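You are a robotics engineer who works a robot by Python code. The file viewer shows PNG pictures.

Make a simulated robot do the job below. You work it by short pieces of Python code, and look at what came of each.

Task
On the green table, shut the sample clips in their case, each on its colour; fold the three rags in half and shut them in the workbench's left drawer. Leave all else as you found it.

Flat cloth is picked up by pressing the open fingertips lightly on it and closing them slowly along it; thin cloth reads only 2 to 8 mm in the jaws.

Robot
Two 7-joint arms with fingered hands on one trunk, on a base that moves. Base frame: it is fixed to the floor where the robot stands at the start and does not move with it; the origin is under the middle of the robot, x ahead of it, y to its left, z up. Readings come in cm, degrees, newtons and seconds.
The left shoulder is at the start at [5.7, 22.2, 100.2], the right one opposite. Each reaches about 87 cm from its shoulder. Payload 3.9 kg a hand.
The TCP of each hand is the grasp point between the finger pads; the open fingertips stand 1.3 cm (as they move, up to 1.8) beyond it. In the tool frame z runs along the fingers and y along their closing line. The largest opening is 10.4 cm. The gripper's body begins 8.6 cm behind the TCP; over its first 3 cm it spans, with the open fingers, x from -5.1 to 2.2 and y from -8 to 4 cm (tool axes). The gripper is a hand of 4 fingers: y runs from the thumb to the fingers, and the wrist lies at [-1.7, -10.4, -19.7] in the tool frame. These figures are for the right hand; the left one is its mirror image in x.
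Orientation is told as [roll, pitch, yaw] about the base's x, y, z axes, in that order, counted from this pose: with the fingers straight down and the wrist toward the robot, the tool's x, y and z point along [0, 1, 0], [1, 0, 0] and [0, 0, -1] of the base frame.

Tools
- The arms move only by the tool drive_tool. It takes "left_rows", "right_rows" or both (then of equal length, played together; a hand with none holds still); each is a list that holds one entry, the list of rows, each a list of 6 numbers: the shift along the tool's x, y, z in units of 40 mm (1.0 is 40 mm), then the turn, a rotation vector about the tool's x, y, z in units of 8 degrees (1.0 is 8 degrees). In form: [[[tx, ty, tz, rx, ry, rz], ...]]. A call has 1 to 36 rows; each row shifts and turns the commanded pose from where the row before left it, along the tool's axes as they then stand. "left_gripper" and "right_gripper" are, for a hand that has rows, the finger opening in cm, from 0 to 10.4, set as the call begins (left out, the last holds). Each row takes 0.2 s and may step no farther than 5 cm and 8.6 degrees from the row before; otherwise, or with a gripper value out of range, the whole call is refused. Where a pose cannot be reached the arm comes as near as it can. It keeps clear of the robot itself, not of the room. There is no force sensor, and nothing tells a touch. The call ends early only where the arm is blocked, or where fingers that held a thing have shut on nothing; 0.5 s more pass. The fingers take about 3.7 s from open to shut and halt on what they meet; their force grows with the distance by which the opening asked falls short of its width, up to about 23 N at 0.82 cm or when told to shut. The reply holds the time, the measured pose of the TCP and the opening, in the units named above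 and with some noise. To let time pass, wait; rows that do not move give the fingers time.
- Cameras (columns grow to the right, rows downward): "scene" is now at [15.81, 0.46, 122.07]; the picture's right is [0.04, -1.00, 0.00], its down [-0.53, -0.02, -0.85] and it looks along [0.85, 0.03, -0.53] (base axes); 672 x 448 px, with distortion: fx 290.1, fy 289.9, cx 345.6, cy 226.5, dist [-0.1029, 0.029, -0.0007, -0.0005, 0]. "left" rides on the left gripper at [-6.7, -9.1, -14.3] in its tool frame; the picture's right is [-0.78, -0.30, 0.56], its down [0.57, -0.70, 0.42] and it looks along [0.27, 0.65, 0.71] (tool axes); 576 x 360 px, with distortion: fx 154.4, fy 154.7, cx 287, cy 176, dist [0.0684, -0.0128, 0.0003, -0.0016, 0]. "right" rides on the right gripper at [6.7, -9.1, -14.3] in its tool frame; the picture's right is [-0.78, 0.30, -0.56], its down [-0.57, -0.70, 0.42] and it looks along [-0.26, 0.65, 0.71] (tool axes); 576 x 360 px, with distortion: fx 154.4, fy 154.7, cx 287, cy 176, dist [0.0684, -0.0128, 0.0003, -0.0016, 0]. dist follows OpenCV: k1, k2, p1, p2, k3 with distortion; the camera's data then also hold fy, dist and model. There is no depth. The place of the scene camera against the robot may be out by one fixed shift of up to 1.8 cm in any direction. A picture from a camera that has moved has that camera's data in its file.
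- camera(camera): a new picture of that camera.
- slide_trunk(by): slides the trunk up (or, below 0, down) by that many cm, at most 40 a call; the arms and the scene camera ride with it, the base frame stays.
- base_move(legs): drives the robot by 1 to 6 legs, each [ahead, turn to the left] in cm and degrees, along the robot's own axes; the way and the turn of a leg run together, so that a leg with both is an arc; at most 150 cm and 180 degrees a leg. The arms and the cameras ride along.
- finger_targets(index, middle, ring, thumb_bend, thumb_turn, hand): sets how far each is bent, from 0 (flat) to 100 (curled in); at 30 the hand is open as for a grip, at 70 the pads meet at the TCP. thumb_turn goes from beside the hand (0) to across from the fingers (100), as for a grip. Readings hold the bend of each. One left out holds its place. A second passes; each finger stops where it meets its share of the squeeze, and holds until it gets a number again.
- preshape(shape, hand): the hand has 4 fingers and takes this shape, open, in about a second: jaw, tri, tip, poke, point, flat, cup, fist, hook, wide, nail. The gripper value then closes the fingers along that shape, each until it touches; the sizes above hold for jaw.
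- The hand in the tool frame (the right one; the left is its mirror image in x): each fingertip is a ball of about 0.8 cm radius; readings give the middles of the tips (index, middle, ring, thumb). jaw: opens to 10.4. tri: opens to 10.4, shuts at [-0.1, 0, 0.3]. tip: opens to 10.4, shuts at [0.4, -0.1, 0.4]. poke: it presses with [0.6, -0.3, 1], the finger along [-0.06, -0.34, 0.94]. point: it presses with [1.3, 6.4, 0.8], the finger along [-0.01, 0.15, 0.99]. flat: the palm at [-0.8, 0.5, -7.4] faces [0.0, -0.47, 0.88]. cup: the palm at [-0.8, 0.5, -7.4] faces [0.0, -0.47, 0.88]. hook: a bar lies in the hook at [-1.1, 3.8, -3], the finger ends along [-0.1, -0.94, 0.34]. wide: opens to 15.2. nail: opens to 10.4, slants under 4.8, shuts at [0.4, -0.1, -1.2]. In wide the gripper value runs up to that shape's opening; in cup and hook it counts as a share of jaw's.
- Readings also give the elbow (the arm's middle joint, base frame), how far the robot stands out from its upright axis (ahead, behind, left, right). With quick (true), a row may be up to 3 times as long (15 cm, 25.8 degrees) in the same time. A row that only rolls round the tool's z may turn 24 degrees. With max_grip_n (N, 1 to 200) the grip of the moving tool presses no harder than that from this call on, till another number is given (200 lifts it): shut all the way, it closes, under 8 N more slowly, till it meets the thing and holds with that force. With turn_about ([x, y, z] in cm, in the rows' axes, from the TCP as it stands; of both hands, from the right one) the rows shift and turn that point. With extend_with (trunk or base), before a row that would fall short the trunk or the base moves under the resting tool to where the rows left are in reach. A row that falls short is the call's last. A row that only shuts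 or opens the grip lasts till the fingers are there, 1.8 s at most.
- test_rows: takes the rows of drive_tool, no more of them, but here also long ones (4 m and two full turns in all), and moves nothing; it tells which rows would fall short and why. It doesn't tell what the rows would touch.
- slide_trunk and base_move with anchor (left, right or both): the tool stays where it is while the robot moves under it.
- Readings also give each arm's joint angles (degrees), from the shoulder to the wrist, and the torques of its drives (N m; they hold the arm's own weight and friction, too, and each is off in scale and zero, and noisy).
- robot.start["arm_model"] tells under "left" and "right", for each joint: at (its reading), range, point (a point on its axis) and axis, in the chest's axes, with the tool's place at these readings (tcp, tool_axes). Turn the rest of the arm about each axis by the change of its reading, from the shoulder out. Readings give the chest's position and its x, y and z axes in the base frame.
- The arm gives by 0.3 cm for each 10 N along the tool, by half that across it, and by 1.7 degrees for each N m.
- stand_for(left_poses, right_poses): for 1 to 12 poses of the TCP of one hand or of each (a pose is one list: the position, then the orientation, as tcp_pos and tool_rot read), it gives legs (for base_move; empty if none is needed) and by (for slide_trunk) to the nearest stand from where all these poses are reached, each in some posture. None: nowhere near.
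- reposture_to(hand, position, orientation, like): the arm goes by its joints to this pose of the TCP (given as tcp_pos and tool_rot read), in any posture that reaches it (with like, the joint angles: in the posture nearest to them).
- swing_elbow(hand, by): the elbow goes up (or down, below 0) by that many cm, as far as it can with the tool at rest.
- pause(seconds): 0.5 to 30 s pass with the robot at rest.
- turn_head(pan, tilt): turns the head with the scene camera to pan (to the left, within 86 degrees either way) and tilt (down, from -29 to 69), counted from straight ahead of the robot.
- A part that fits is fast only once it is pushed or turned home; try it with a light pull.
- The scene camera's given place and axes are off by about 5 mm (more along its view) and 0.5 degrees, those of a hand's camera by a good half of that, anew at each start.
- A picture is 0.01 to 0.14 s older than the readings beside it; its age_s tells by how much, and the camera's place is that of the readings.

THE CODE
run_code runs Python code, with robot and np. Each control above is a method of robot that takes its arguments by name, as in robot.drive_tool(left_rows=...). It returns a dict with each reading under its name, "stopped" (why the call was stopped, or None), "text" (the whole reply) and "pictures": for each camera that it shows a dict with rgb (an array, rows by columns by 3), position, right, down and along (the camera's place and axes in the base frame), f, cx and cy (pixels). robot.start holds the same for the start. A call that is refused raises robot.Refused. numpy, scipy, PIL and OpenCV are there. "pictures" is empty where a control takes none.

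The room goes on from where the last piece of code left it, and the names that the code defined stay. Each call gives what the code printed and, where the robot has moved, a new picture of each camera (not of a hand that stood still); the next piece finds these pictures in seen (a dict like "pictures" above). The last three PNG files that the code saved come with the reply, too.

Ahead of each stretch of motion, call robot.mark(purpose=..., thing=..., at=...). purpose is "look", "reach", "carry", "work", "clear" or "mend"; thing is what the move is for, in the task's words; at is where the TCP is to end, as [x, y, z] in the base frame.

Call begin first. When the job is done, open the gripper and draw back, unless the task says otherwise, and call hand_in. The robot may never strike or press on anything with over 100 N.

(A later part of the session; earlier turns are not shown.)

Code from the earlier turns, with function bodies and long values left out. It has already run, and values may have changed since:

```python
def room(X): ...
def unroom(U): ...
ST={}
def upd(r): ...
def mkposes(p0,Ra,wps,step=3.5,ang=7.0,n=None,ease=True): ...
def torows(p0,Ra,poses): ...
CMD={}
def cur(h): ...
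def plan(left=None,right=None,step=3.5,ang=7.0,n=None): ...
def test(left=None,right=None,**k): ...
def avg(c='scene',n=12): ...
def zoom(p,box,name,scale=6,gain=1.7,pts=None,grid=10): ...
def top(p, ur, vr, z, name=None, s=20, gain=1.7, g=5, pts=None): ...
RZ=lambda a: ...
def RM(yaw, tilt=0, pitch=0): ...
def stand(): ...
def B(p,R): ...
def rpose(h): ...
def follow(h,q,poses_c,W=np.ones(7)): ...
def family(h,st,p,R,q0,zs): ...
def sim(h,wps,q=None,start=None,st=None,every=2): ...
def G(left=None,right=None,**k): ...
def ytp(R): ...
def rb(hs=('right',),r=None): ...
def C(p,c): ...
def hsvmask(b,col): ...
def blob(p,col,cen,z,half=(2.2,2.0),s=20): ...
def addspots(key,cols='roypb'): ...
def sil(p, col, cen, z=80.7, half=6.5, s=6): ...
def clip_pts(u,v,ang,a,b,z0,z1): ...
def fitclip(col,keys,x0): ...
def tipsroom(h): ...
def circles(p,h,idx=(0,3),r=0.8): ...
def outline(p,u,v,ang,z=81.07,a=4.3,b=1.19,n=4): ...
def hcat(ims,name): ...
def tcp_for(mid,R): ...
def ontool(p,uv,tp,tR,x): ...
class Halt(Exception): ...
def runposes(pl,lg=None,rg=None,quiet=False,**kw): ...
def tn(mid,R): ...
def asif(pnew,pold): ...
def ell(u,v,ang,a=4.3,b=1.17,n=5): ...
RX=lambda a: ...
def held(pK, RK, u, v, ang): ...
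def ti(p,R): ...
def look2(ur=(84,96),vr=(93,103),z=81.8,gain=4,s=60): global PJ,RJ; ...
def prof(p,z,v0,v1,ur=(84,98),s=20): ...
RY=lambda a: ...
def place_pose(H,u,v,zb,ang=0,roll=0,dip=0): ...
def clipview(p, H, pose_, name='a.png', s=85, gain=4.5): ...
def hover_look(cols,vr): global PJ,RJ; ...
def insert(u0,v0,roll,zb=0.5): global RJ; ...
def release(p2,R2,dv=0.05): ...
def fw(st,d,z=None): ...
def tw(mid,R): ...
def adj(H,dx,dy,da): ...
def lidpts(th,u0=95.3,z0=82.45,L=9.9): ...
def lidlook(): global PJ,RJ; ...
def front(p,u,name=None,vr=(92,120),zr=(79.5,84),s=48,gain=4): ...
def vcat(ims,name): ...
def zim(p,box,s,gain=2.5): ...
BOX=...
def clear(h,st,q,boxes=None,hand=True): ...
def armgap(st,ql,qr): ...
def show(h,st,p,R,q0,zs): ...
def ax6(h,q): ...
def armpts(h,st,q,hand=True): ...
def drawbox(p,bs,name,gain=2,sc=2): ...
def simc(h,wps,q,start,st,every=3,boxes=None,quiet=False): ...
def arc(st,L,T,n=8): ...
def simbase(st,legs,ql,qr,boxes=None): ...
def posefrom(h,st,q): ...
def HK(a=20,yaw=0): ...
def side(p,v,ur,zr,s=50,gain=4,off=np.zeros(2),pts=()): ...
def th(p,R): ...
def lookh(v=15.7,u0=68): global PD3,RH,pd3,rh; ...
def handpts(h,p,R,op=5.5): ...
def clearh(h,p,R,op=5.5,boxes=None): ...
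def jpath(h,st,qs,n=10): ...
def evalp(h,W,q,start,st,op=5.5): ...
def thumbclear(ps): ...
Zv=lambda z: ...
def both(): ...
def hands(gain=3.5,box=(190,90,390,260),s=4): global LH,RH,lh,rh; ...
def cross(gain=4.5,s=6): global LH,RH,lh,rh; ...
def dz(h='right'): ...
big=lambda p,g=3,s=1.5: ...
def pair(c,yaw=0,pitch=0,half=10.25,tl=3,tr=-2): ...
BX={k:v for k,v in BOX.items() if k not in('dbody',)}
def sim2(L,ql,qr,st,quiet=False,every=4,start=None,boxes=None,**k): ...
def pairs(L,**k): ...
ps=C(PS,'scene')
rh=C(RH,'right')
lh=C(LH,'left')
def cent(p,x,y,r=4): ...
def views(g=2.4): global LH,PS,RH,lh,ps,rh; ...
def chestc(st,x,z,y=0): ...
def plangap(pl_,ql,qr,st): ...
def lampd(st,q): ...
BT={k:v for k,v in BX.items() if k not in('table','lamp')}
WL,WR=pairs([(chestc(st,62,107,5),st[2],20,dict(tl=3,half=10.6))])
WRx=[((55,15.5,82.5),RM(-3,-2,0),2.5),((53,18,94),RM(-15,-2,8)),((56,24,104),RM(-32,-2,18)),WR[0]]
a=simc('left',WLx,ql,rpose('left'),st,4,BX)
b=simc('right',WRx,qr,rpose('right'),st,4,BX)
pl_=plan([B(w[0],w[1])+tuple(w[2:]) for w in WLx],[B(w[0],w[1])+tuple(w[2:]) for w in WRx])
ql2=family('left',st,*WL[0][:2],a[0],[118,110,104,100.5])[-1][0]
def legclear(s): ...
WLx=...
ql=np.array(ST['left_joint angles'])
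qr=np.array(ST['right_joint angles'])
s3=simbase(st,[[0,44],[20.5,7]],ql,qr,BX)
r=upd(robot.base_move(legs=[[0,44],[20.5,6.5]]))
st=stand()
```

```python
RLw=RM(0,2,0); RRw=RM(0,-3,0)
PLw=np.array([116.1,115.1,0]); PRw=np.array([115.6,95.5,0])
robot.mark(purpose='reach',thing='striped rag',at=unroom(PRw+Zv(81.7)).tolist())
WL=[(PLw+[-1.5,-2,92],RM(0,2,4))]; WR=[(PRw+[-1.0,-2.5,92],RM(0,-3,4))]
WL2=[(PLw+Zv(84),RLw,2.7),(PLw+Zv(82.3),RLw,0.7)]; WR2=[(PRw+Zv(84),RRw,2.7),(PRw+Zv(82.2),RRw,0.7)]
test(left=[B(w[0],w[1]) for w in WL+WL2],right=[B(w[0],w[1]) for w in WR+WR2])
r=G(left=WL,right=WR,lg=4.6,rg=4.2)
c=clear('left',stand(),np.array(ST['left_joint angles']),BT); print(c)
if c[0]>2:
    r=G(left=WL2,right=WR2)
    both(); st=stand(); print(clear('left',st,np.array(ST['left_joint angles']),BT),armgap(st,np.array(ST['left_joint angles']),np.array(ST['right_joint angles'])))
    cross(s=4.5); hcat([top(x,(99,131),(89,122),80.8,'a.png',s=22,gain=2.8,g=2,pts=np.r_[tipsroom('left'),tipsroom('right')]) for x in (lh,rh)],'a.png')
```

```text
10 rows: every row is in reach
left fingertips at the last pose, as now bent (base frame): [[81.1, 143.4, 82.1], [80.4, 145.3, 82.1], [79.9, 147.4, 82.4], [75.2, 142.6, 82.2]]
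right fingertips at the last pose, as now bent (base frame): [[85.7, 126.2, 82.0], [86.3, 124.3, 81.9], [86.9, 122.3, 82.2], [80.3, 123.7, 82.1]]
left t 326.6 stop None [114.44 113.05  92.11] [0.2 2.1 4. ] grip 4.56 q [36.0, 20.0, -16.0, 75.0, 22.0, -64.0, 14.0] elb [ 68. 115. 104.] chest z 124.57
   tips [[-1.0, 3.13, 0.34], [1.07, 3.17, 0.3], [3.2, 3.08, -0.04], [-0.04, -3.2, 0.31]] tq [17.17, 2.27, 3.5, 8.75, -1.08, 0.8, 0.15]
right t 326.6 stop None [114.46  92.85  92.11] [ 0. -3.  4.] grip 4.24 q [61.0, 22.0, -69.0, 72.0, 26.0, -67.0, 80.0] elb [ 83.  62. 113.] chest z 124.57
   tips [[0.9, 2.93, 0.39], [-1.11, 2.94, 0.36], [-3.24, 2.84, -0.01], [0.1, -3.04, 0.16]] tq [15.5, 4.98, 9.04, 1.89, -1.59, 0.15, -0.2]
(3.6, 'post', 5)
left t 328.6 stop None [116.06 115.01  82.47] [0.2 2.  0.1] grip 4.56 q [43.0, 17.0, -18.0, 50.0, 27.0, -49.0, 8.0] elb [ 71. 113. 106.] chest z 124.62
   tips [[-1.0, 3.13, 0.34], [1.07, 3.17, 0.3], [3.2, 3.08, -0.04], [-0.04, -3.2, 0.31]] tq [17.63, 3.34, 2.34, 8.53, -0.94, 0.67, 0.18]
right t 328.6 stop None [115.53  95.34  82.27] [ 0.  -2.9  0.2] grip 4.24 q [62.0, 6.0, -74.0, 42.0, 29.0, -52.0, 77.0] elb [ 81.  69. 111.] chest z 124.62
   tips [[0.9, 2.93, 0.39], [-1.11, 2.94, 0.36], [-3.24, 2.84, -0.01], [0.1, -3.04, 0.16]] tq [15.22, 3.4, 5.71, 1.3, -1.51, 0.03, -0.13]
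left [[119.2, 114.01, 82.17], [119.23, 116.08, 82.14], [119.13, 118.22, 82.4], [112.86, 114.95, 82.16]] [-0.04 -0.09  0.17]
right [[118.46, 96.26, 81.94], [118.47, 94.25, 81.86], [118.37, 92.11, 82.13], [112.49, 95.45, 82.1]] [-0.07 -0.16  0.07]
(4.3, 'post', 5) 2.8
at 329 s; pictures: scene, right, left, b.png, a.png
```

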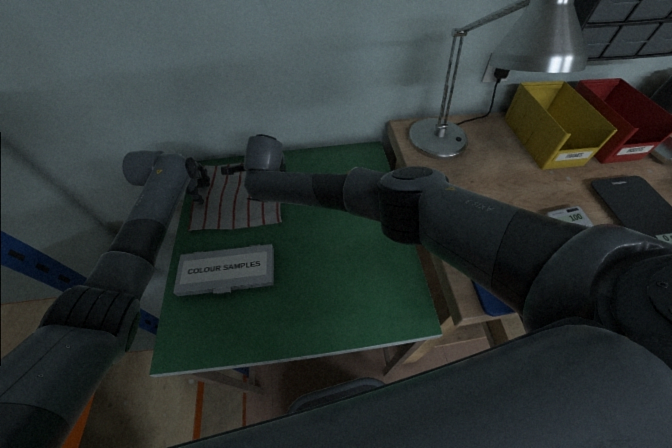

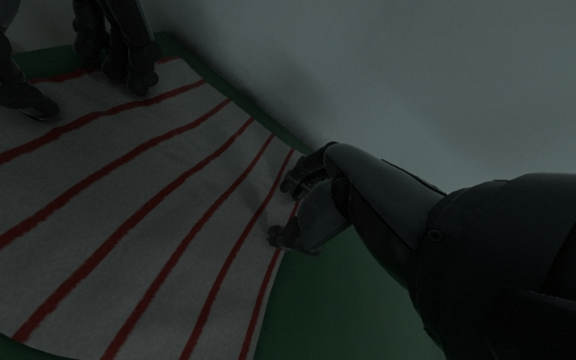

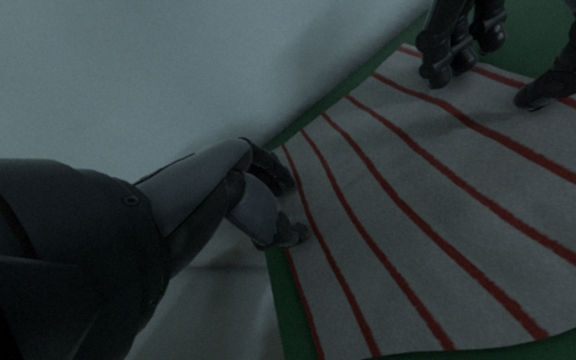

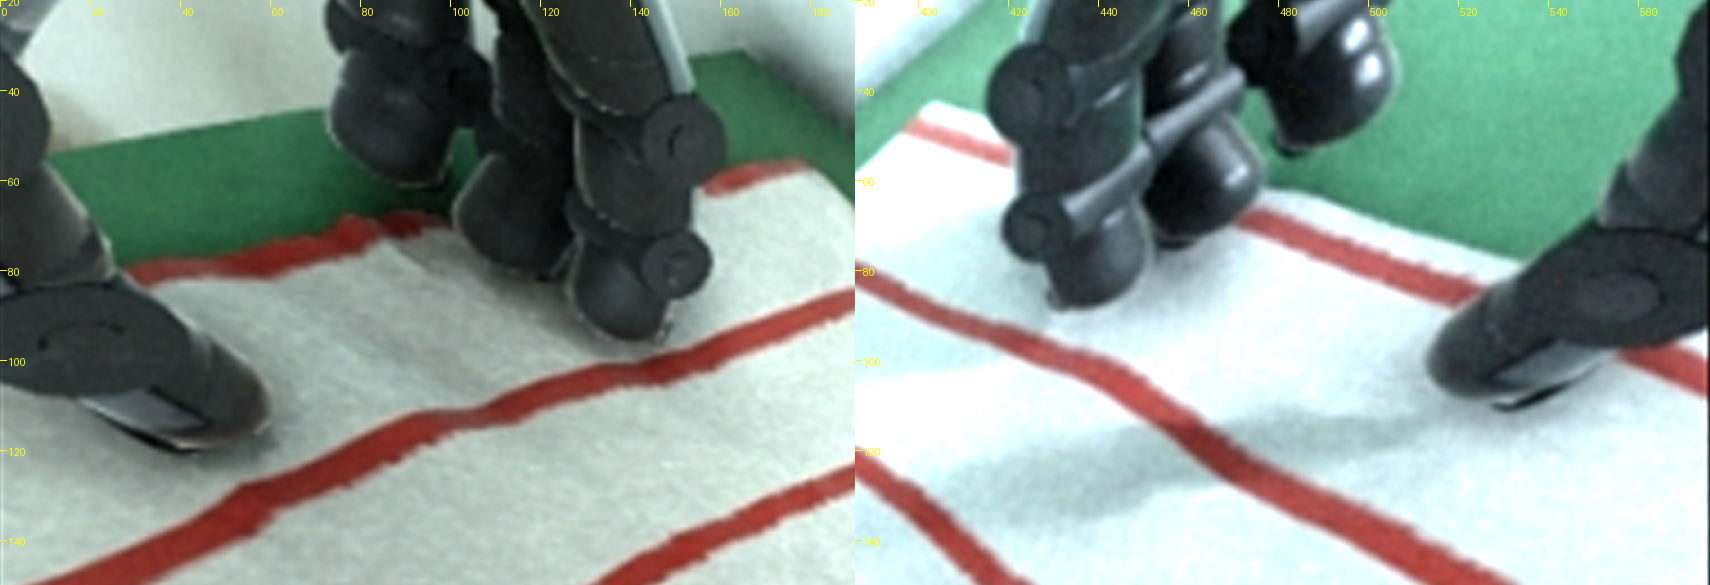

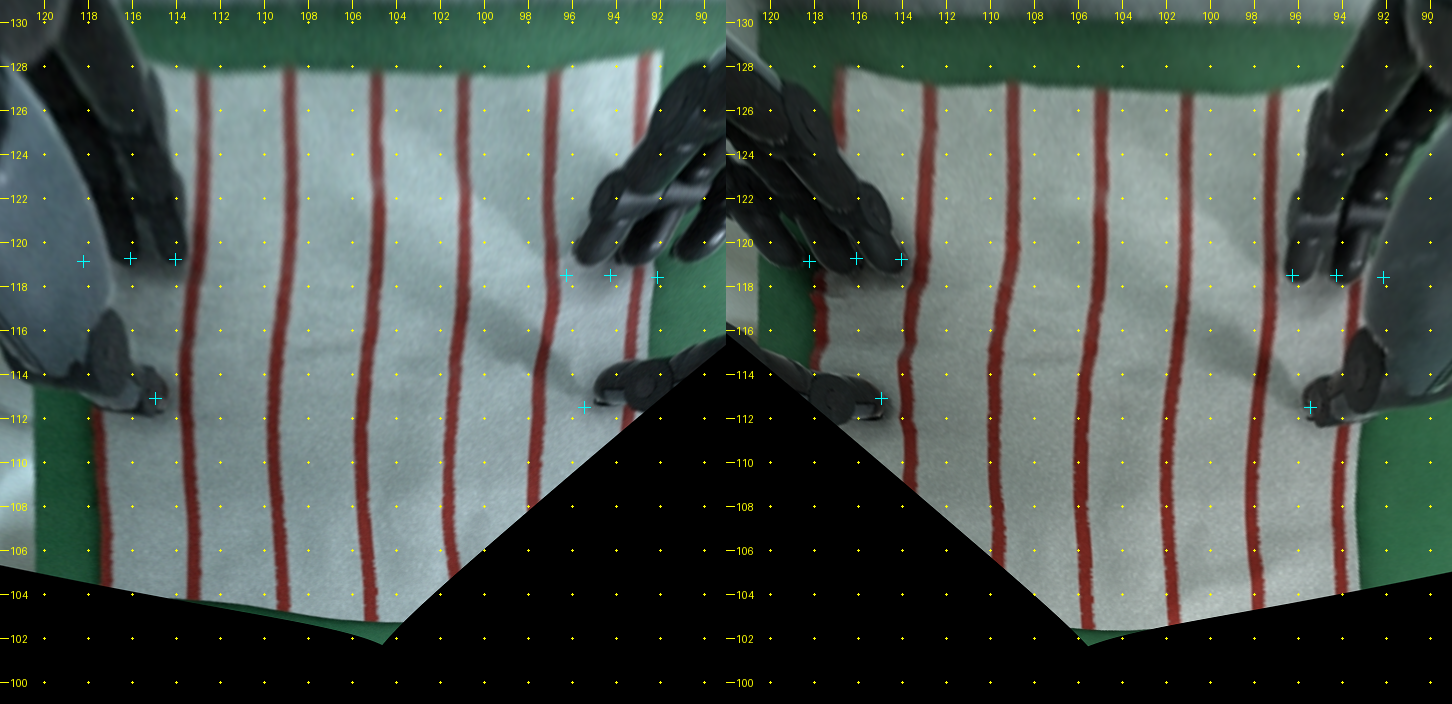

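```python
PLw=np.array([116.0,115.25,0]); PRw=np.array([115.2,95.7,0])
r=G(left=[(PLw+Zv(81.6),RLw,0.25)],right=[(PRw+Zv(81.42),RRw,0.25)])
both()
```

```text
left t 329.9 stop None [115.99 115.1   82.  ] [0.1 2.  0.4] grip 4.56 q [43.0, 17.0, -19.0, 49.0, 27.0, -48.0, 7.0] elb [ 71. 113. 106.] chest z 124.63
   tips [[-1.0, 3.13, 0.34], [1.16, 3.16, 0.34], [3.2, 3.08, -0.04], [-0.04, -3.2, 0.31]] tq [15.87, 2.57, 1.99, 7.69, -0.77, 0.33, 0.14]
right t 329.9 stop None [115.17  95.57  81.61] [-0.1 -2.8  0.3] grip 4.27 q [61.0, 5.0, -75.0, 41.0, 29.0, -51.0, 78.0] elb [ 80.  70. 111.] chest z 124.63
   tips [[0.9, 2.93, 0.39], [-1.17, 2.97, 0.28], [-3.24, 2.84, -0.01], [0.1, -3.04, 0.16]] tq [14.23, 2.67, 5.17, 1.31, -1.25, 0.13, -0.14]
left [[119.12, 114.1, 81.72], [119.15, 116.26, 81.64], [119.06, 118.31, 81.95], [112.79, 115.05, 81.67]] [-0.01 -0.15  0.4 ]
right [[118.1, 96.48, 81.28], [118.14, 94.41, 81.29], [118.0, 92.32, 81.48], [112.13, 95.68, 81.44]] [-0.03 -0.13  0.19]
at 330 s; pictures: scene, right, left
```

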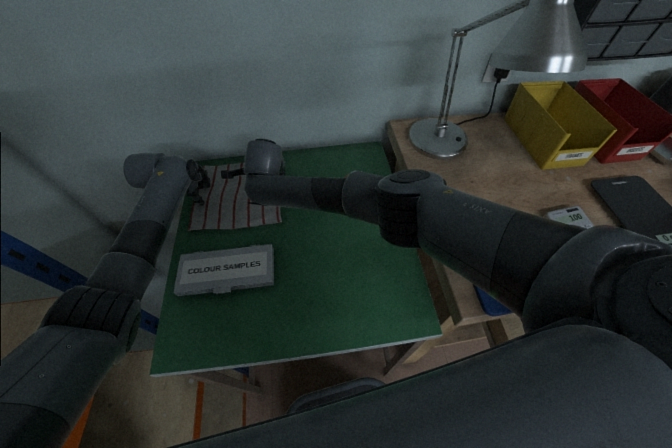

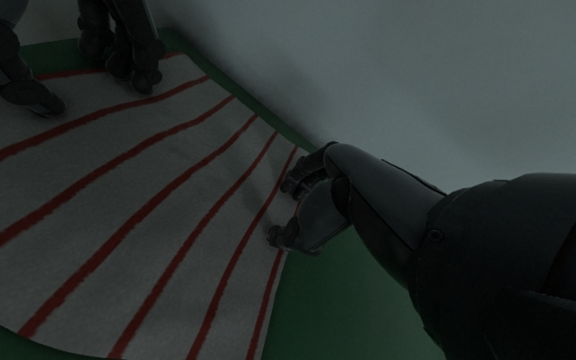

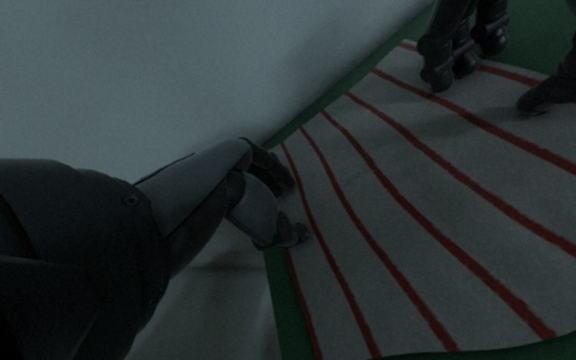

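```python
RRw=RM(0,-3,1)
robot.mark(purpose='work',thing='striped rag (pinch its middle line to fold it)',at=unroom(PRw+Zv(81.4)).tolist())
try: r=G(left=[(PLw+Zv(81.63),RLw)],right=[(PRw+Zv(81.34),RRw)],lg=0,rg=0,n=8)
except Halt as e: print('halt',e)
both(); cross(s=4.5,gain=3.5); hcat([top(x,(99,131),(89,122),80.8,'a.png',s=22,gain=2.8,g=2) for x in (lh,rh)],'a.png')
```

```text
left t 332.0 stop None [116.02 115.04  82.17] [0.1 2.  0.5] grip 0.14 q [43.0, 17.0, -19.0, 49.0, 27.0, -48.0, 7.0] elb [ 71. 113. 106.] chest z 124.63
   tips [[-0.72, 0.17, 0.43], [1.07, 0.56, 0.4], [2.9, 0.06, 0.06], [0.08, -1.56, 0.34]] tq [14.33, 2.83, 1.61, 5.79, -0.82, -0.22, 0.05]
right t 332.0 stop None [115.05  95.61  81.7 ] [ 0.1 -2.8  1.2] grip 0.0 q [61.0, 5.0, -75.0, 42.0, 27.0, -51.0, 79.0] elb [ 80.  70. 111.] chest z 124.63
   tips [[0.75, 0.18, 0.47], [-1.09, 0.82, 0.4], [-2.89, 0.11, 0.09], [-0.03, -1.44, 0.43]] tq [13.51, 3.33, 5.0, -0.39, -1.03, -0.32, -0.25]
left [[116.2, 114.31, 81.77], [116.58, 116.1, 81.74], [116.08, 117.94, 82.01], [114.46, 115.11, 81.81]] [ 0.02 -0.21  0.54]
right [[115.24, 96.38, 81.27], [115.88, 94.54, 81.26], [115.16, 92.73, 81.47], [113.62, 95.6, 81.24]] [-0.15 -0.09  0.36]
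at 332 s; pictures: scene, right, left, b.png, a.png
```

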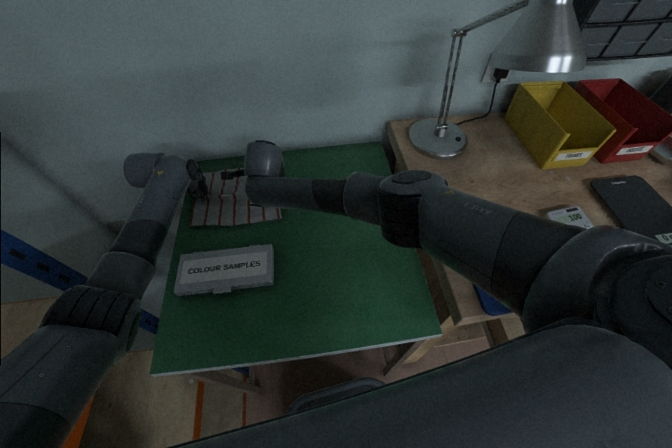

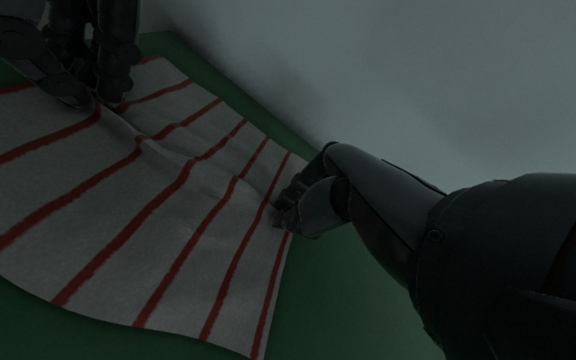

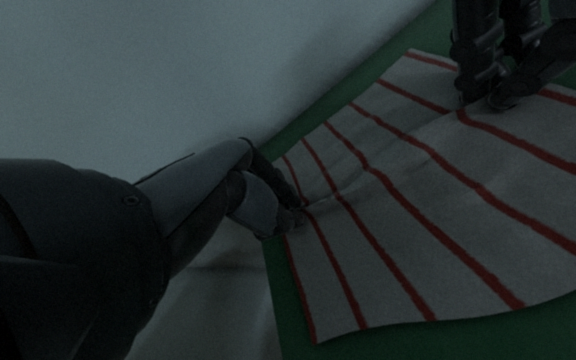

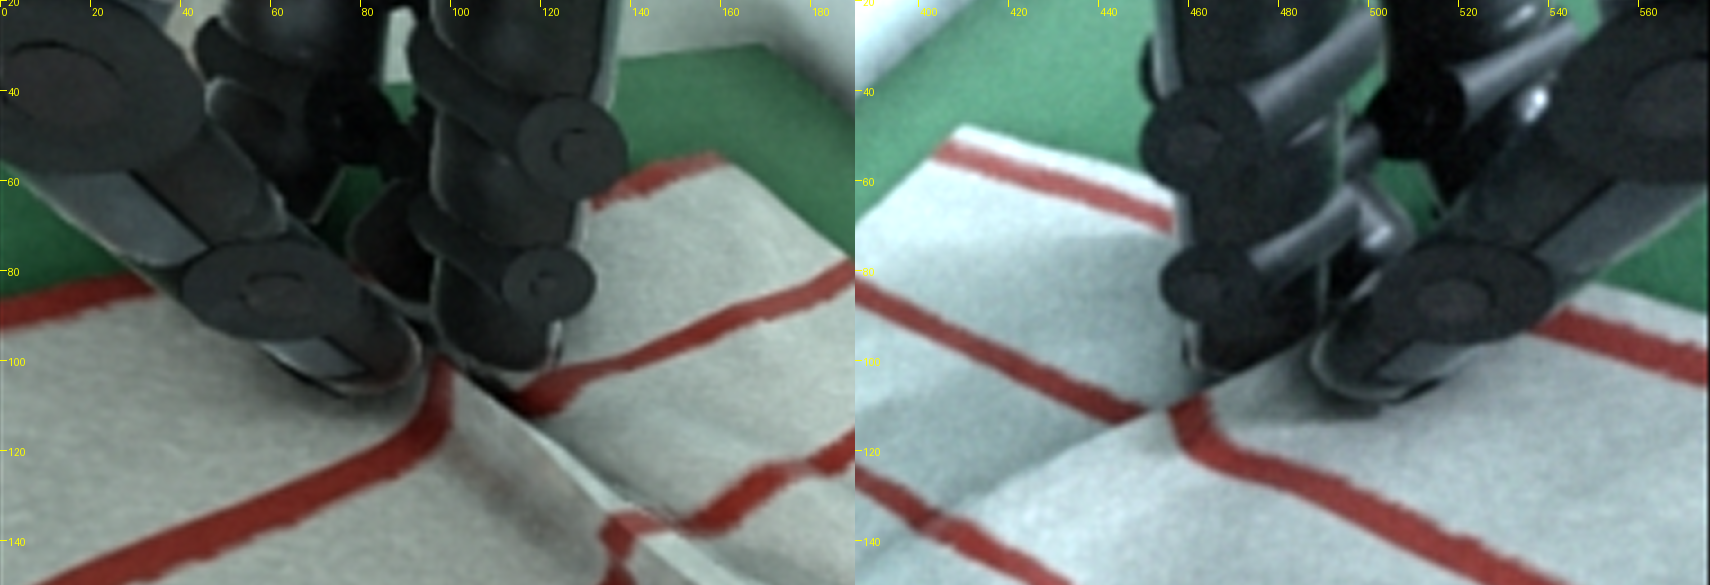

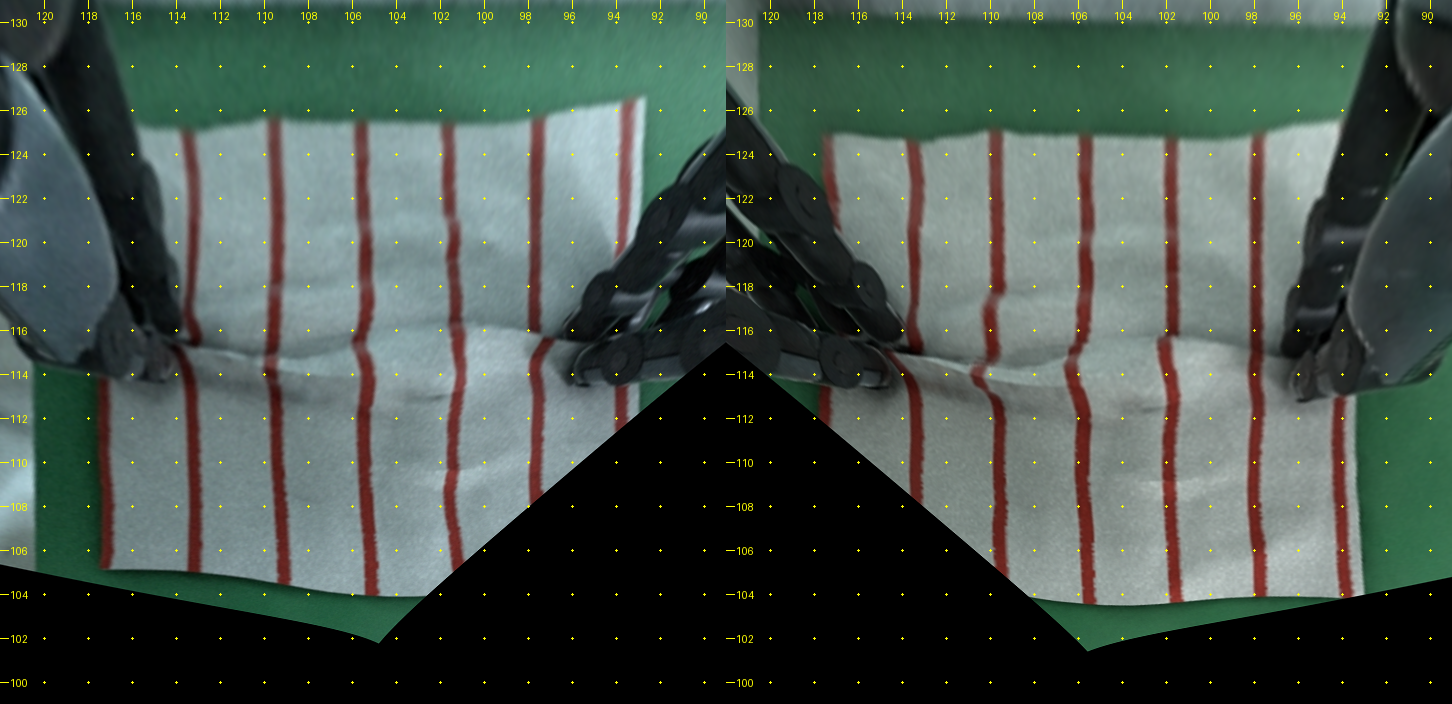

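```python
try: r=G(left=[(PLw+Zv(81.88),RLw)],right=[(PRw+Zv(81.5),RRw)],n=5)
except Halt as e: print('halt',e)
both(); cross(s=4.5,gain=3.5)
```

```text
left t 333.4 stop None [115.97 115.05  82.21] [0.2 2.1 0.3] grip 0.0 q [42.0, 17.0, -18.0, 49.0, 27.0, -49.0, 7.0] elb [ 71. 113. 106.] chest z 124.61
   tips [[-0.72, 0.17, 0.43], [1.19, 0.2, 0.37], [2.91, 0.01, 0.15], [0.18, -1.16, 0.2]] tq [15.96, 3.22, 2.01, 6.5, -0.97, 0.25, -0.01]
right t 333.4 stop None [115.06  95.65  81.66] [ 0.1 -2.8  1.2] grip 0.0 q [61.0, 5.0, -75.0, 42.0, 27.0, -51.0, 79.0] elb [ 80.  70. 111.] chest z 124.61
   tips [[0.63, 0.3, 0.34], [-1.1, 0.52, 0.4], [-2.88, -0.03, -0.01], [-0.02, -1.06, 0.32]] tq [14.44, 4.66, 4.88, 0.42, -1.32, -0.25, -0.19]
left [[116.15, 114.31, 81.81], [116.17, 116.22, 81.8], [115.97, 117.95, 81.95], [114.81, 115.22, 82.0]] [-0.03 -0.2   0.33]
right [[115.37, 96.3, 81.36], [115.59, 94.57, 81.22], [115.03, 92.77, 81.53], [114.01, 95.65, 81.32]] [-0.14 -0.05  0.16]
at 333 s; pictures: scene, b.png
```

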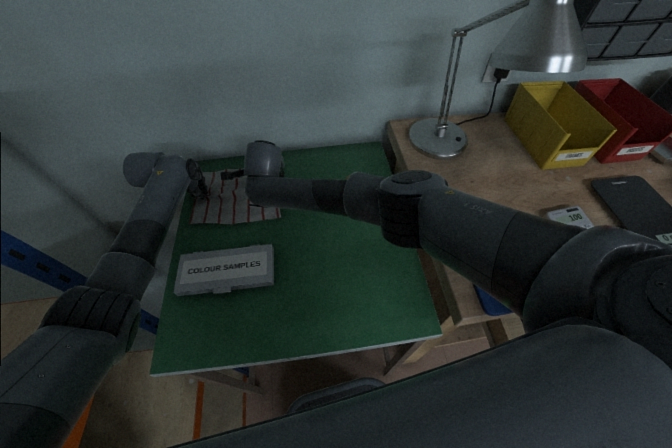

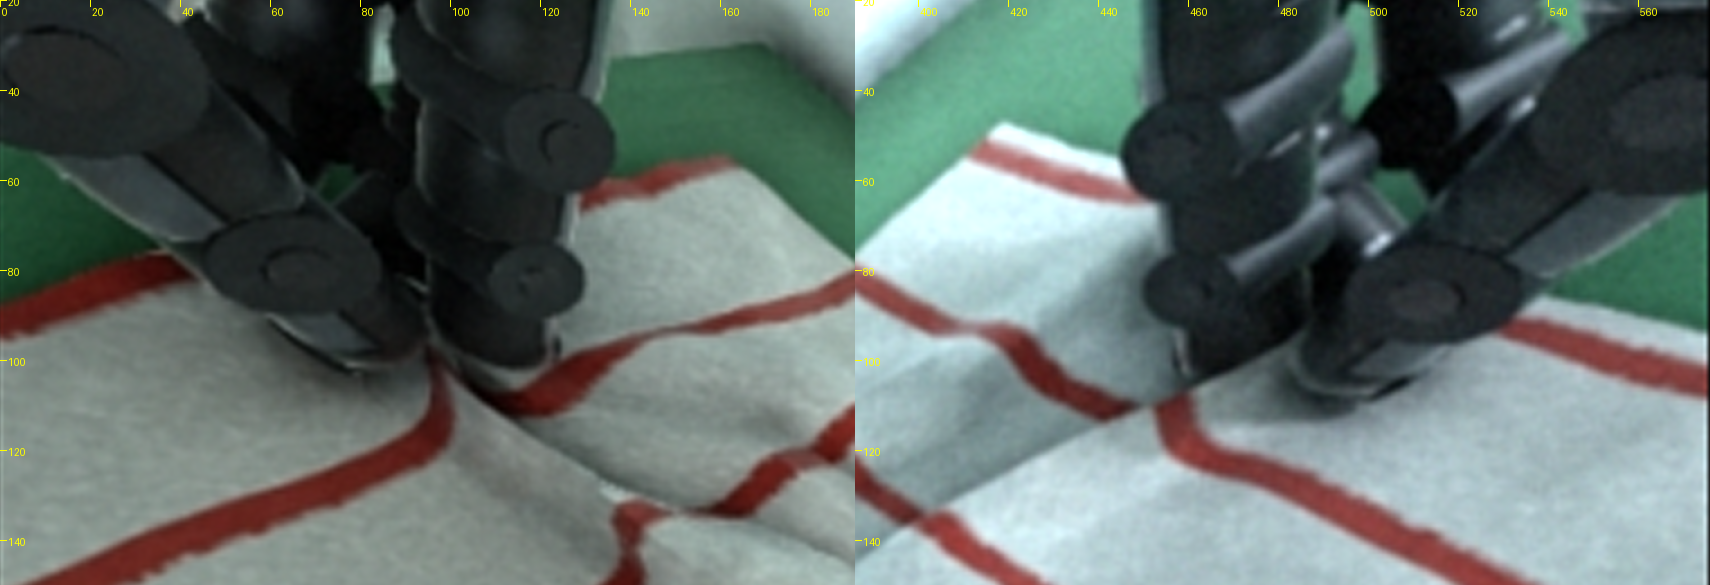

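```python
robot.mark(purpose='work',thing='striped rag (lift so it folds in half)',at=unroom(PRw+Zv(96)).tolist())
try: r=G(left=[(PLw+Zv(85.7),RLw,0.7)],right=[(PRw+Zv(85.4),RRw,0.7)])
except Halt as e: print('halt',e)
both(); views(3)
```

```text
left t 335.1 stop None [115.98 115.11  85.88] [0.2 2.1 0.1] grip 0.0 q [42.0, 19.0, -17.0, 57.0, 26.0, -55.0, 9.0] elb [ 71. 114. 106.] chest z 124.52
   tips [[-0.72, 0.17, 0.43], [1.05, 0.18, 0.39], [2.91, 0.01, 0.15], [0.18, -1.09, 0.19]] tq [18.09, 4.4, 3.09, 8.65, -1.38, 0.53, 0.11]
right t 335.1 stop None [115.14  95.58  85.42] [-0.  -2.8  1.3] grip 0.0 q [62.0, 11.0, -74.0, 52.0, 28.0, -57.0, 79.0] elb [ 82.  67. 112.] chest z 124.52
   tips [[0.63, 0.3, 0.34], [-1.1, 0.52, 0.4], [-2.88, -0.03, -0.01], [-0.02, -0.96, 0.35]] tq [15.48, 4.03, 6.82, 0.38, -1.53, -0.22, -0.24]
left [[116.15, 114.37, 85.48], [116.16, 116.14, 85.45], [115.98, 118.01, 85.62], [114.89, 115.28, 85.68]] [-0.02 -0.14  0.18]
right [[115.45, 96.23, 85.12], [115.67, 94.5, 84.98], [115.11, 92.71, 85.29], [114.19, 95.58, 85.05]] [-0.06 -0.12  0.02]
at 335 s; pictures: scene, right, left, b.png
```

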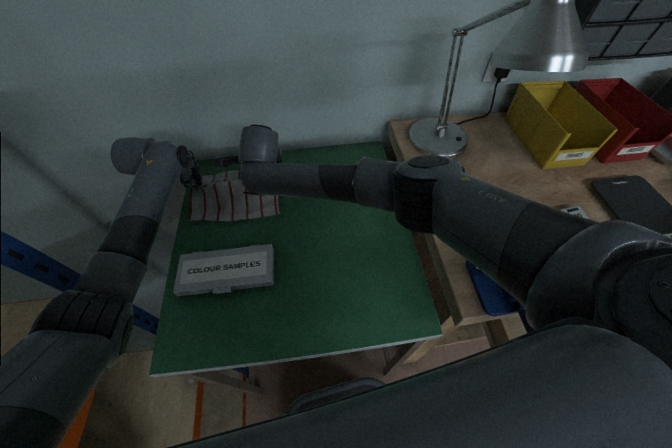

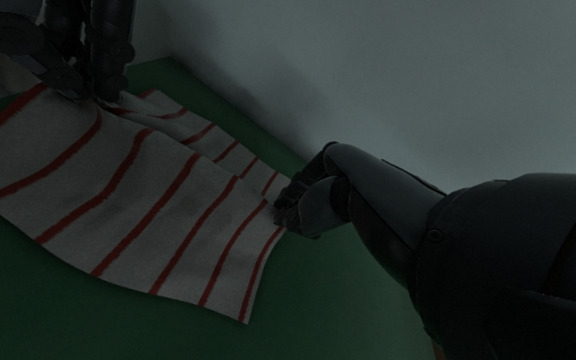

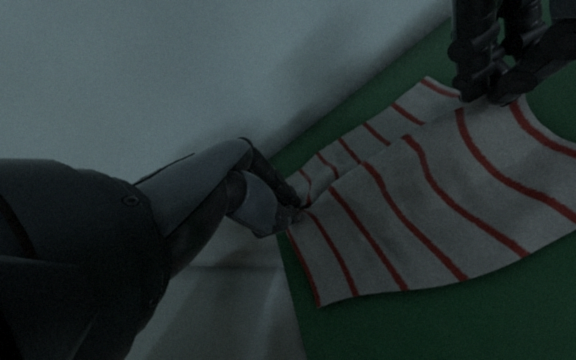

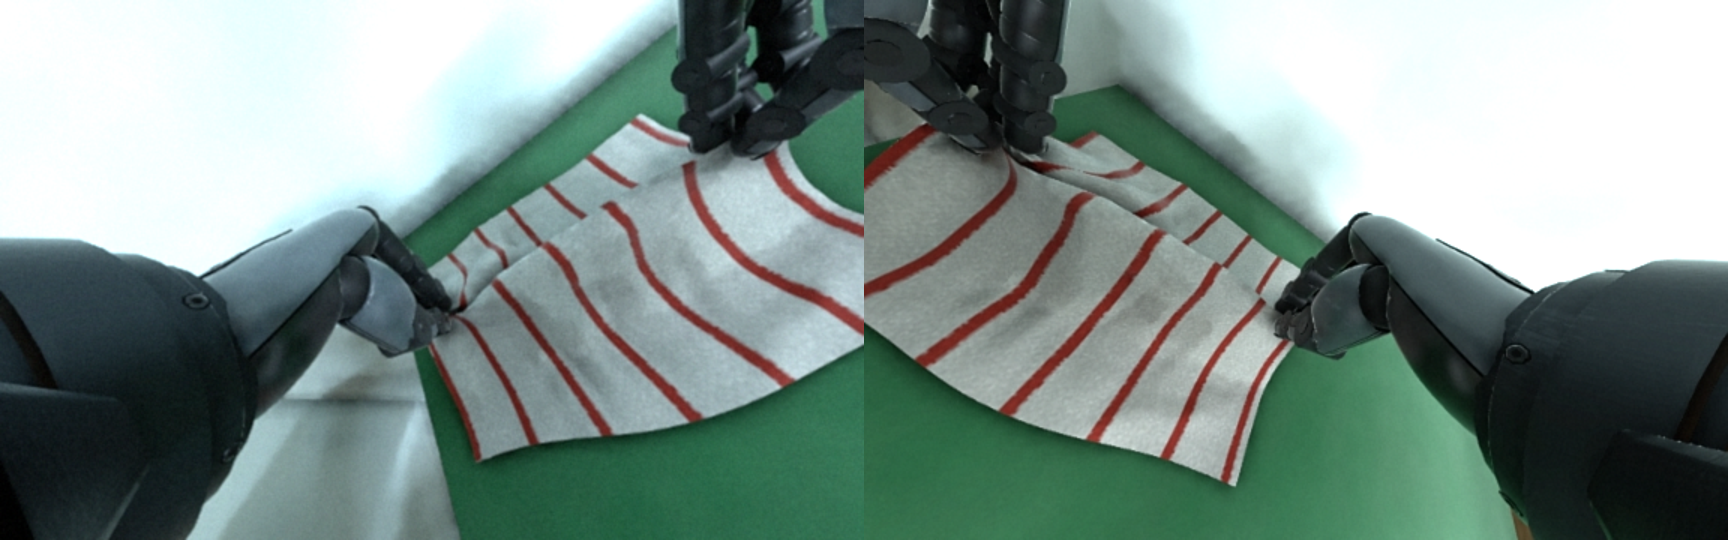

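```python
st=stand(); ql=np.array(ST['left_joint angles']); qr=np.array(ST['right_joint angles'])
HB=9.85
for LIFT in ([((115.6,103.5,96),-1,4,dict(tl=3,tr=-3,step=1.8)),((113,96,105),2,15,dict(tl=4,tr=-3)),(chestc(st,62,115.5,-1),st[2],30,dict(tl=5,step=3))],
             [((115.6,104.5,94),-1,2,dict(tl=2,tr=-3,step=1.8)),((114,90,100),2,10,dict(tl=3,tr=-3)),(chestc(st,62,115.5,-3),st[2],30,dict(tl=5,step=3))]):
    ql1,qr1=sim2(LIFT,ql,qr,st,every=3,half=HB,boxes={k:v for k,v in BX.items() if k!='table'})
    sD=simbase(st,[[-21,-8],[0,-42]],ql1,qr1,BX); print(posefrom('left',sD,ql1)[0],posefrom('right',sD,qr1)[0]); print()
```

```text
[116. 114.  91.] [ 40.  20. -16.  67.  26. -62.  11.] e0.0 m43 elb [ 70. 115. 106.] wr [105. 117. 110.] (3.3, 'post', 5)
[116. 113.  96.] [ 41.  22. -14.  74.  26. -67.  12.] e0.0 m45 elb [ 70. 115. 106.] wr [104. 116. 115.] (3.1, 'post', 5)
[113. 108. 103.] [ 35.  19. -15.  93.  15. -72.  23.] e0.0 m42 elb [ 68. 114. 104.] wr [ 99. 110. 120.] (6.0, 'post', 5)
[110. 103. 109.] [ 31.  16. -19. 108.   3. -77.  32.] e0.0 m36 elb [ 67. 113. 102.] wr [ 93. 105. 124.] (5.8, 'sh1', 4)
[105.  99. 116.] [ 30.  13. -25. 120. -10. -83.  39.] e0.0 m24 elb [ 66. 111. 101.] wr [ 86. 100. 127.] (6.6, 'sh1', 4)
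rows 15 worst (3.1, 'post', 5, 5) margin 24
[115.  95.  91.] [ 64.  17. -71.  64.  28. -64.  79.] e0.0 m40 elb [ 83.  64. 113.] wr [104.  92. 110.] (11.2, 'vise', 4)
[115.  94.  96.] [ 65.  22. -68.  72.  29. -70.  79.] e0.0 m45 elb [ 84.  62. 115.] wr [104.  91. 115.] (9.5, 'lamp', 4)
[114.  88. 103.] [ 62.  37. -64.  95.  23. -75.  80.] e0.0 m40 elb [ 83.  54. 116.] wr [100.  85. 120.] (6.3, 'lamp', 4)
[111.  84. 109.] [ 58.  50. -60. 112.  19. -76.  81.] e0.0 m32 elb [ 81.  48. 118.] wr [ 95.  80. 124.] (6.3, 'lamp', 5)
[108.  80. 116.] [ 54.  62. -55. 127.  15. -75.  81.] e0.0 m17 elb [ 78.  43. 120.] wr [ 89.  75. 127.] (7.6, 'lamp', 5)
rows 15 worst (6.2, 'lamp', 5, 12) margin 17
gap 2.7 L (3.1, 'post', 5, 5) 24 0.0 (11.8, 'wall', 7) R (6.2, 'lamp', 5, 12) 17 0.0 (12.6, 'wall', 3)
[24.0, 81.0, -0.4, 124.5] L (7.2, 'sh1', 4) R (10.5, 'lamp', 6)
[24.0, 81.0, -42.4, 124.5] L (12.9, 'sh1', 4) R (14.3, 'lamp', 14)
[ 75.78  45.78 115.5 ] [ 62.51  31.22 115.5 ]

[116. 115.  91.] [ 41.  21. -16.  65.  26. -62.  10.] e0.0 m44 elb [ 70. 115. 106.] wr [105. 117. 110.] (3.1, 'post', 5)
[115. 111.  95.] [ 40.  20. -16.  75.  23. -67.  15.] e0.0 m43 elb [ 70. 115. 106.] wr [104. 114. 114.] (4.4, 'post', 5)
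[114. 103.  99.] [ 37.  14. -21.  86.  11. -71.  27.] e0.0 m37 elb [ 69. 112. 104.] wr [101. 105. 117.] (7.6, 'post', 4)
[111.  99. 105.] [ 33.  12. -23. 100.   1. -76.  34.] e0.0 m35 elb [ 68. 111. 102.] wr [ 95. 101. 121.] (7.7, 'sh1', 4)
[107.  98. 113.] [ 31.  11. -26. 114.  -9. -81.  39.] e0.0 m30 elb [ 67. 110. 102.] wr [ 88.  98. 126.] (7.6, 'sh1', 4)
[105.  97. 116.] [ 32.  11. -27. 118. -13. -83.  40.] e0.0 m26 elb [ 67. 110. 102.] wr [ 86.  98. 127.] (7.8, 'sh1', 4)
rows 16 worst (2.9, 'post', 5, 4) margin 26
[115.  95.  91.] [ 64.  16. -71.  62.  29. -64.  79.] e0.0 m39 elb [ 83.  65. 114.] wr [104.  92. 110.] (11.8, 'vise', 4)
[115.  92.  95.] [ 63.  25. -67.  75.  29. -69.  78.] e0.0 m46 elb [ 83.  60. 114.] wr [104.  89. 114.] (8.7, 'lamp', 4)
[115.  83.  99.] [ 57.  43. -63.  95.  26. -69.  77.] e0.0 m46 elb [ 82.  51. 115.] wr [101.  80. 117.] (7.4, 'lamp', 5)
[112.  79. 105.] [ 53.  54. -59. 111.  22. -70.  78.] e0.0 m33 elb [ 79.  46. 117.] wr [ 97.  76. 121.] (5.9, 'lamp', 5)
[109.  78. 113.] [ 52.  63. -55. 124.  17. -72.  80.] e0.0 m20 elb [ 78.  43. 119.] wr [ 91.  74. 126.] (7.3, 'lamp', 6)
[108.  78. 116.] [ 52.  66. -53. 128.  16. -72.  80.] e0.0 m16 elb [ 77.  42. 120.] wr [ 90.  73. 127.] (7.9, 'lamp', 6)
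rows 16 worst (5.8, 'lamp', 5, 10) margin 16
gap 2.7 L (2.9, 'post', 5, 4) 26 0.0 (11.7, 'wall', 7) R (5.8, 'lamp', 5, 10) 16 0.0 (12.5, 'wall', 3)
[24.0, 81.0, -0.4, 124.5] L (8.4, 'sh1', 4) R (10.7, 'lamp', 6)
[24.0, 81.0, -42.4, 124.5] L (13.7, 'sh2', 0) R (13.9, 'lamp', 14)
[ 74.43  44.3  115.5 ] [ 61.16  29.74 115.5 ]
at 335 s; pictures: none, as the robot has not moved
```

```python
LIFT=[((115.6,104.3,95),-1,3,dict(tl=3,tr=-3,step=1.8)),((113,96,105),2,15,dict(tl=4,tr=-3,step=3)),(chestc(st,60.5,115.5,-1),st[2],30,dict(tl=6,step=3))]
WL,WR=pairs(LIFT,half=HB)
r=G(left=WL,right=WR)
views(3)
```

```text
left t 339.0 stop None [103.67  99.13 115.64] [ 7.7  6.2 30.1] grip 0.0 q [28.0, 13.0, -25.0, 123.0, -11.0, -84.0, 40.0] elb [ 65. 111. 101.] chest z 124.6
   tips [[-0.72, 0.17, 0.43], [1.05, 0.18, 0.39], [2.91, 0.01, 0.15], [0.18, -1.09, 0.19]] tq [11.82, -1.33, 3.39, 7.13, -1.38, 0.84, 0.15]
right t 339.0 stop None [106.25  79.65 115.57] [ 7.7 -1.9 29.9] grip 0.0 q [53.0, 63.0, -54.0, 130.0, 14.0, -77.0, 81.0] elb [ 78.  43. 120.] chest z 124.6
   tips [[0.63, 0.3, 0.34], [-1.1, 0.52, 0.4], [-2.88, -0.03, -0.01], [-0.05, -1.05, 0.3]] tq [10.12, 9.32, 10.08, 0.16, -1.84, -0.32, -0.15]
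at 339 s; pictures: scene, right, left, b.png
```

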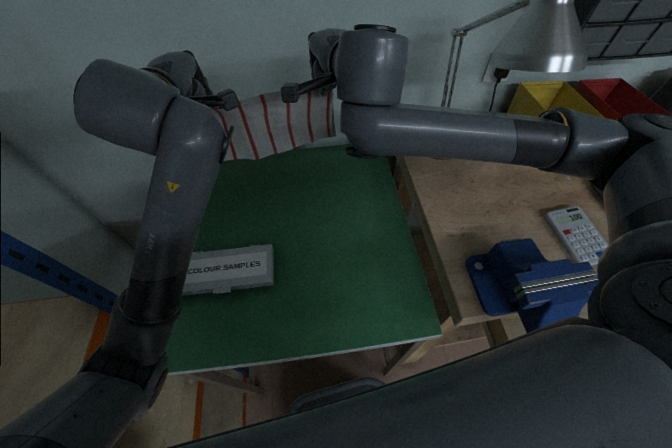

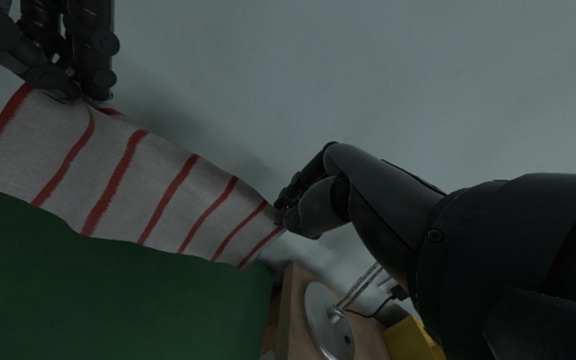

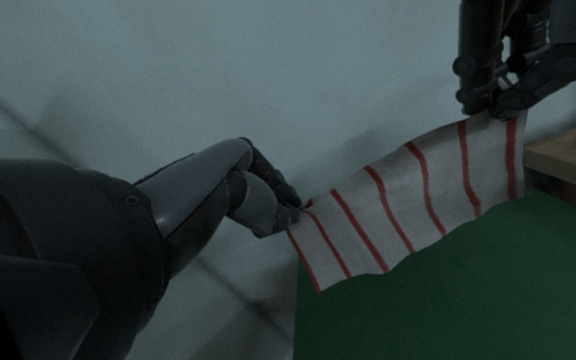

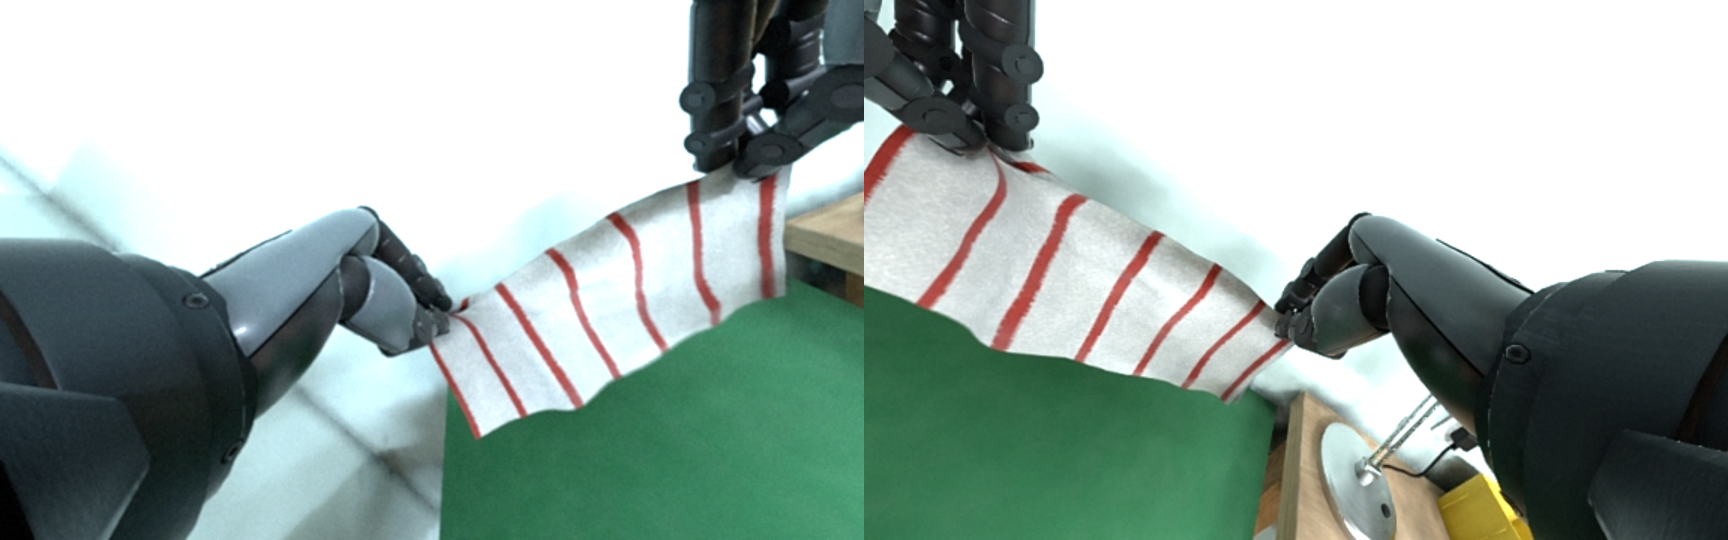

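```python
st=stand(); ql=np.array(ST['left_joint angles']); qr=np.array(ST['right_joint angles'])
legs=[[-21,-5],[0,-45]]
sD=simbase(st,legs,ql,qr,BX)
robot.mark(purpose='carry',thing='folded striped rag',at=unroom([58,16.6,78]).tolist())
r=upd(robot.base_move(legs=legs)); CMD.clear(); print(r['stopped'],stand()); rb(('left','right'))
PS=avg('scene',8); ps=C(PS,'scene'); top(ps,(40,72),(5,48),74.5,'c.png',s=22,gain=2.4)
LAY1=[((57,33,115),-28,28,dict(tl=10)),((49,27.0,102),-12,15,dict(tl=12)),((47.5,26.5,89.5),0,0,dict(tl=10))]
WL,WR=pairs(LAY1+[((58,26.5,78),0,-2,dict(tl=4))],half=HB)
pl_=plan([B(w[0],w[1]) for w in WL],[B(w[0],w[1]) for w in WR])
t=robot.test_rows(**{h+'_rows':[torows(*cur(h),p_)] for h,p_ in pl_.items()})['text']; print(t[:300])
if t.startswith('every row') and r['stopped'] is None:
    WL,WR=pairs(LAY1,half=HB); r=G(left=WL,right=WR,step=3)
    views(2.2); zoom(ps,(280,140,470,310),'a.png',scale=5,gain=2.4,grid=20)
```

```text
[24.0, 80.5, 2.6, 124.6] L (6.9, 'sh1', 4) R (11.3, 'lamp', 6)
[24.0, 80.5, -42.4, 124.6] L (12.0, 'sh1', 4) R (15.6, 'lamp', 14)
None (np.float64(24.089433756140966), np.float64(80.39866280796278), np.float64(-42.49121186039561), np.float64(124.59))
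left t 343.4 stop None [ 74.54  46.03 115.62] [-42.4   6.2  30.1] grip 0.0 q [28.0, 13.0, -25.0, 123.0, -11.0, -84.0, 40.0] elb [ 59.  83. 101.] chest z 124.59
   tips [[-0.72, 0.17, 0.43], [1.05, 0.18, 0.39], [2.91, 0.01, 0.15], [0.18, -1.09, 0.19]] tq [11.74, -0.49, 3.7, 6.69, -1.31, 0.79, 0.01]
right t 343.4 stop None [ 61.29  31.54 115.56] [-42.4  -2.1  30. ] grip 0.0 q [52.0, 63.0, -54.0, 130.0, 14.0, -76.0, 81.0] elb [ 14.  30. 120.] chest z 124.59
   tips [[0.63, 0.3, 0.34], [-1.1, 0.52, 0.4], [-2.88, -0.03, -0.01], [-0.01, -1.04, 0.31]] tq [10.55, 8.27, 10.08, 0.1, -1.75, -0.33, -0.16]
every row is in reach
left fingertips at the last pose, as now bent (base frame): [[45.5, 50.9, 77.7], [45.0, 52.6, 77.6], [44.3, 54.3, 77.8], [44.0, 51.4, 77.9]]
right fingertips at the last pose, as now bent (base frame): [[50.8, 33.4, 77.7], [51.5, 31.7, 77.6], [51.6, 29.9, 78.0], [49.7, 32.4, 77
left t 347.7 stop None [47.6  36.37 89.49] [ 0.4 10.2  0.1] grip 0.0 q [52.0, -4.0, -77.0, 82.0, 14.0, -109.0, 131.0] elb [ 55.  71. 107.] chest z 124.62
   tips [[-0.72, 0.17, 0.43], [1.05, 0.18, 0.39], [2.91, 0.01, 0.15], [0.18, -1.09, 0.19]] tq [11.61, -5.11, 5.36, 6.3, -1.02, -0.89, 0.02]
right t 347.7 stop None [47.51 16.79 89.5 ] [-0.  -2.  -0.2] grip 0.0 q [47.0, 76.0, -64.0, 94.0, 99.0, -37.0, -23.0] elb [  8.  30. 122.] chest z 124.62
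   tips [[0.63, 0.3, 0.34], [-1.14, 0.53, 0.49], [-2.88, -0.03, -0.01], [-0.13, -0.91, 0.32]] tq [12.65, 16.15, 10.99, -1.79, -1.58, 0.98, -0.26]
at 348 s; pictures: scene, right, left, c.png, b.png, a.png
```

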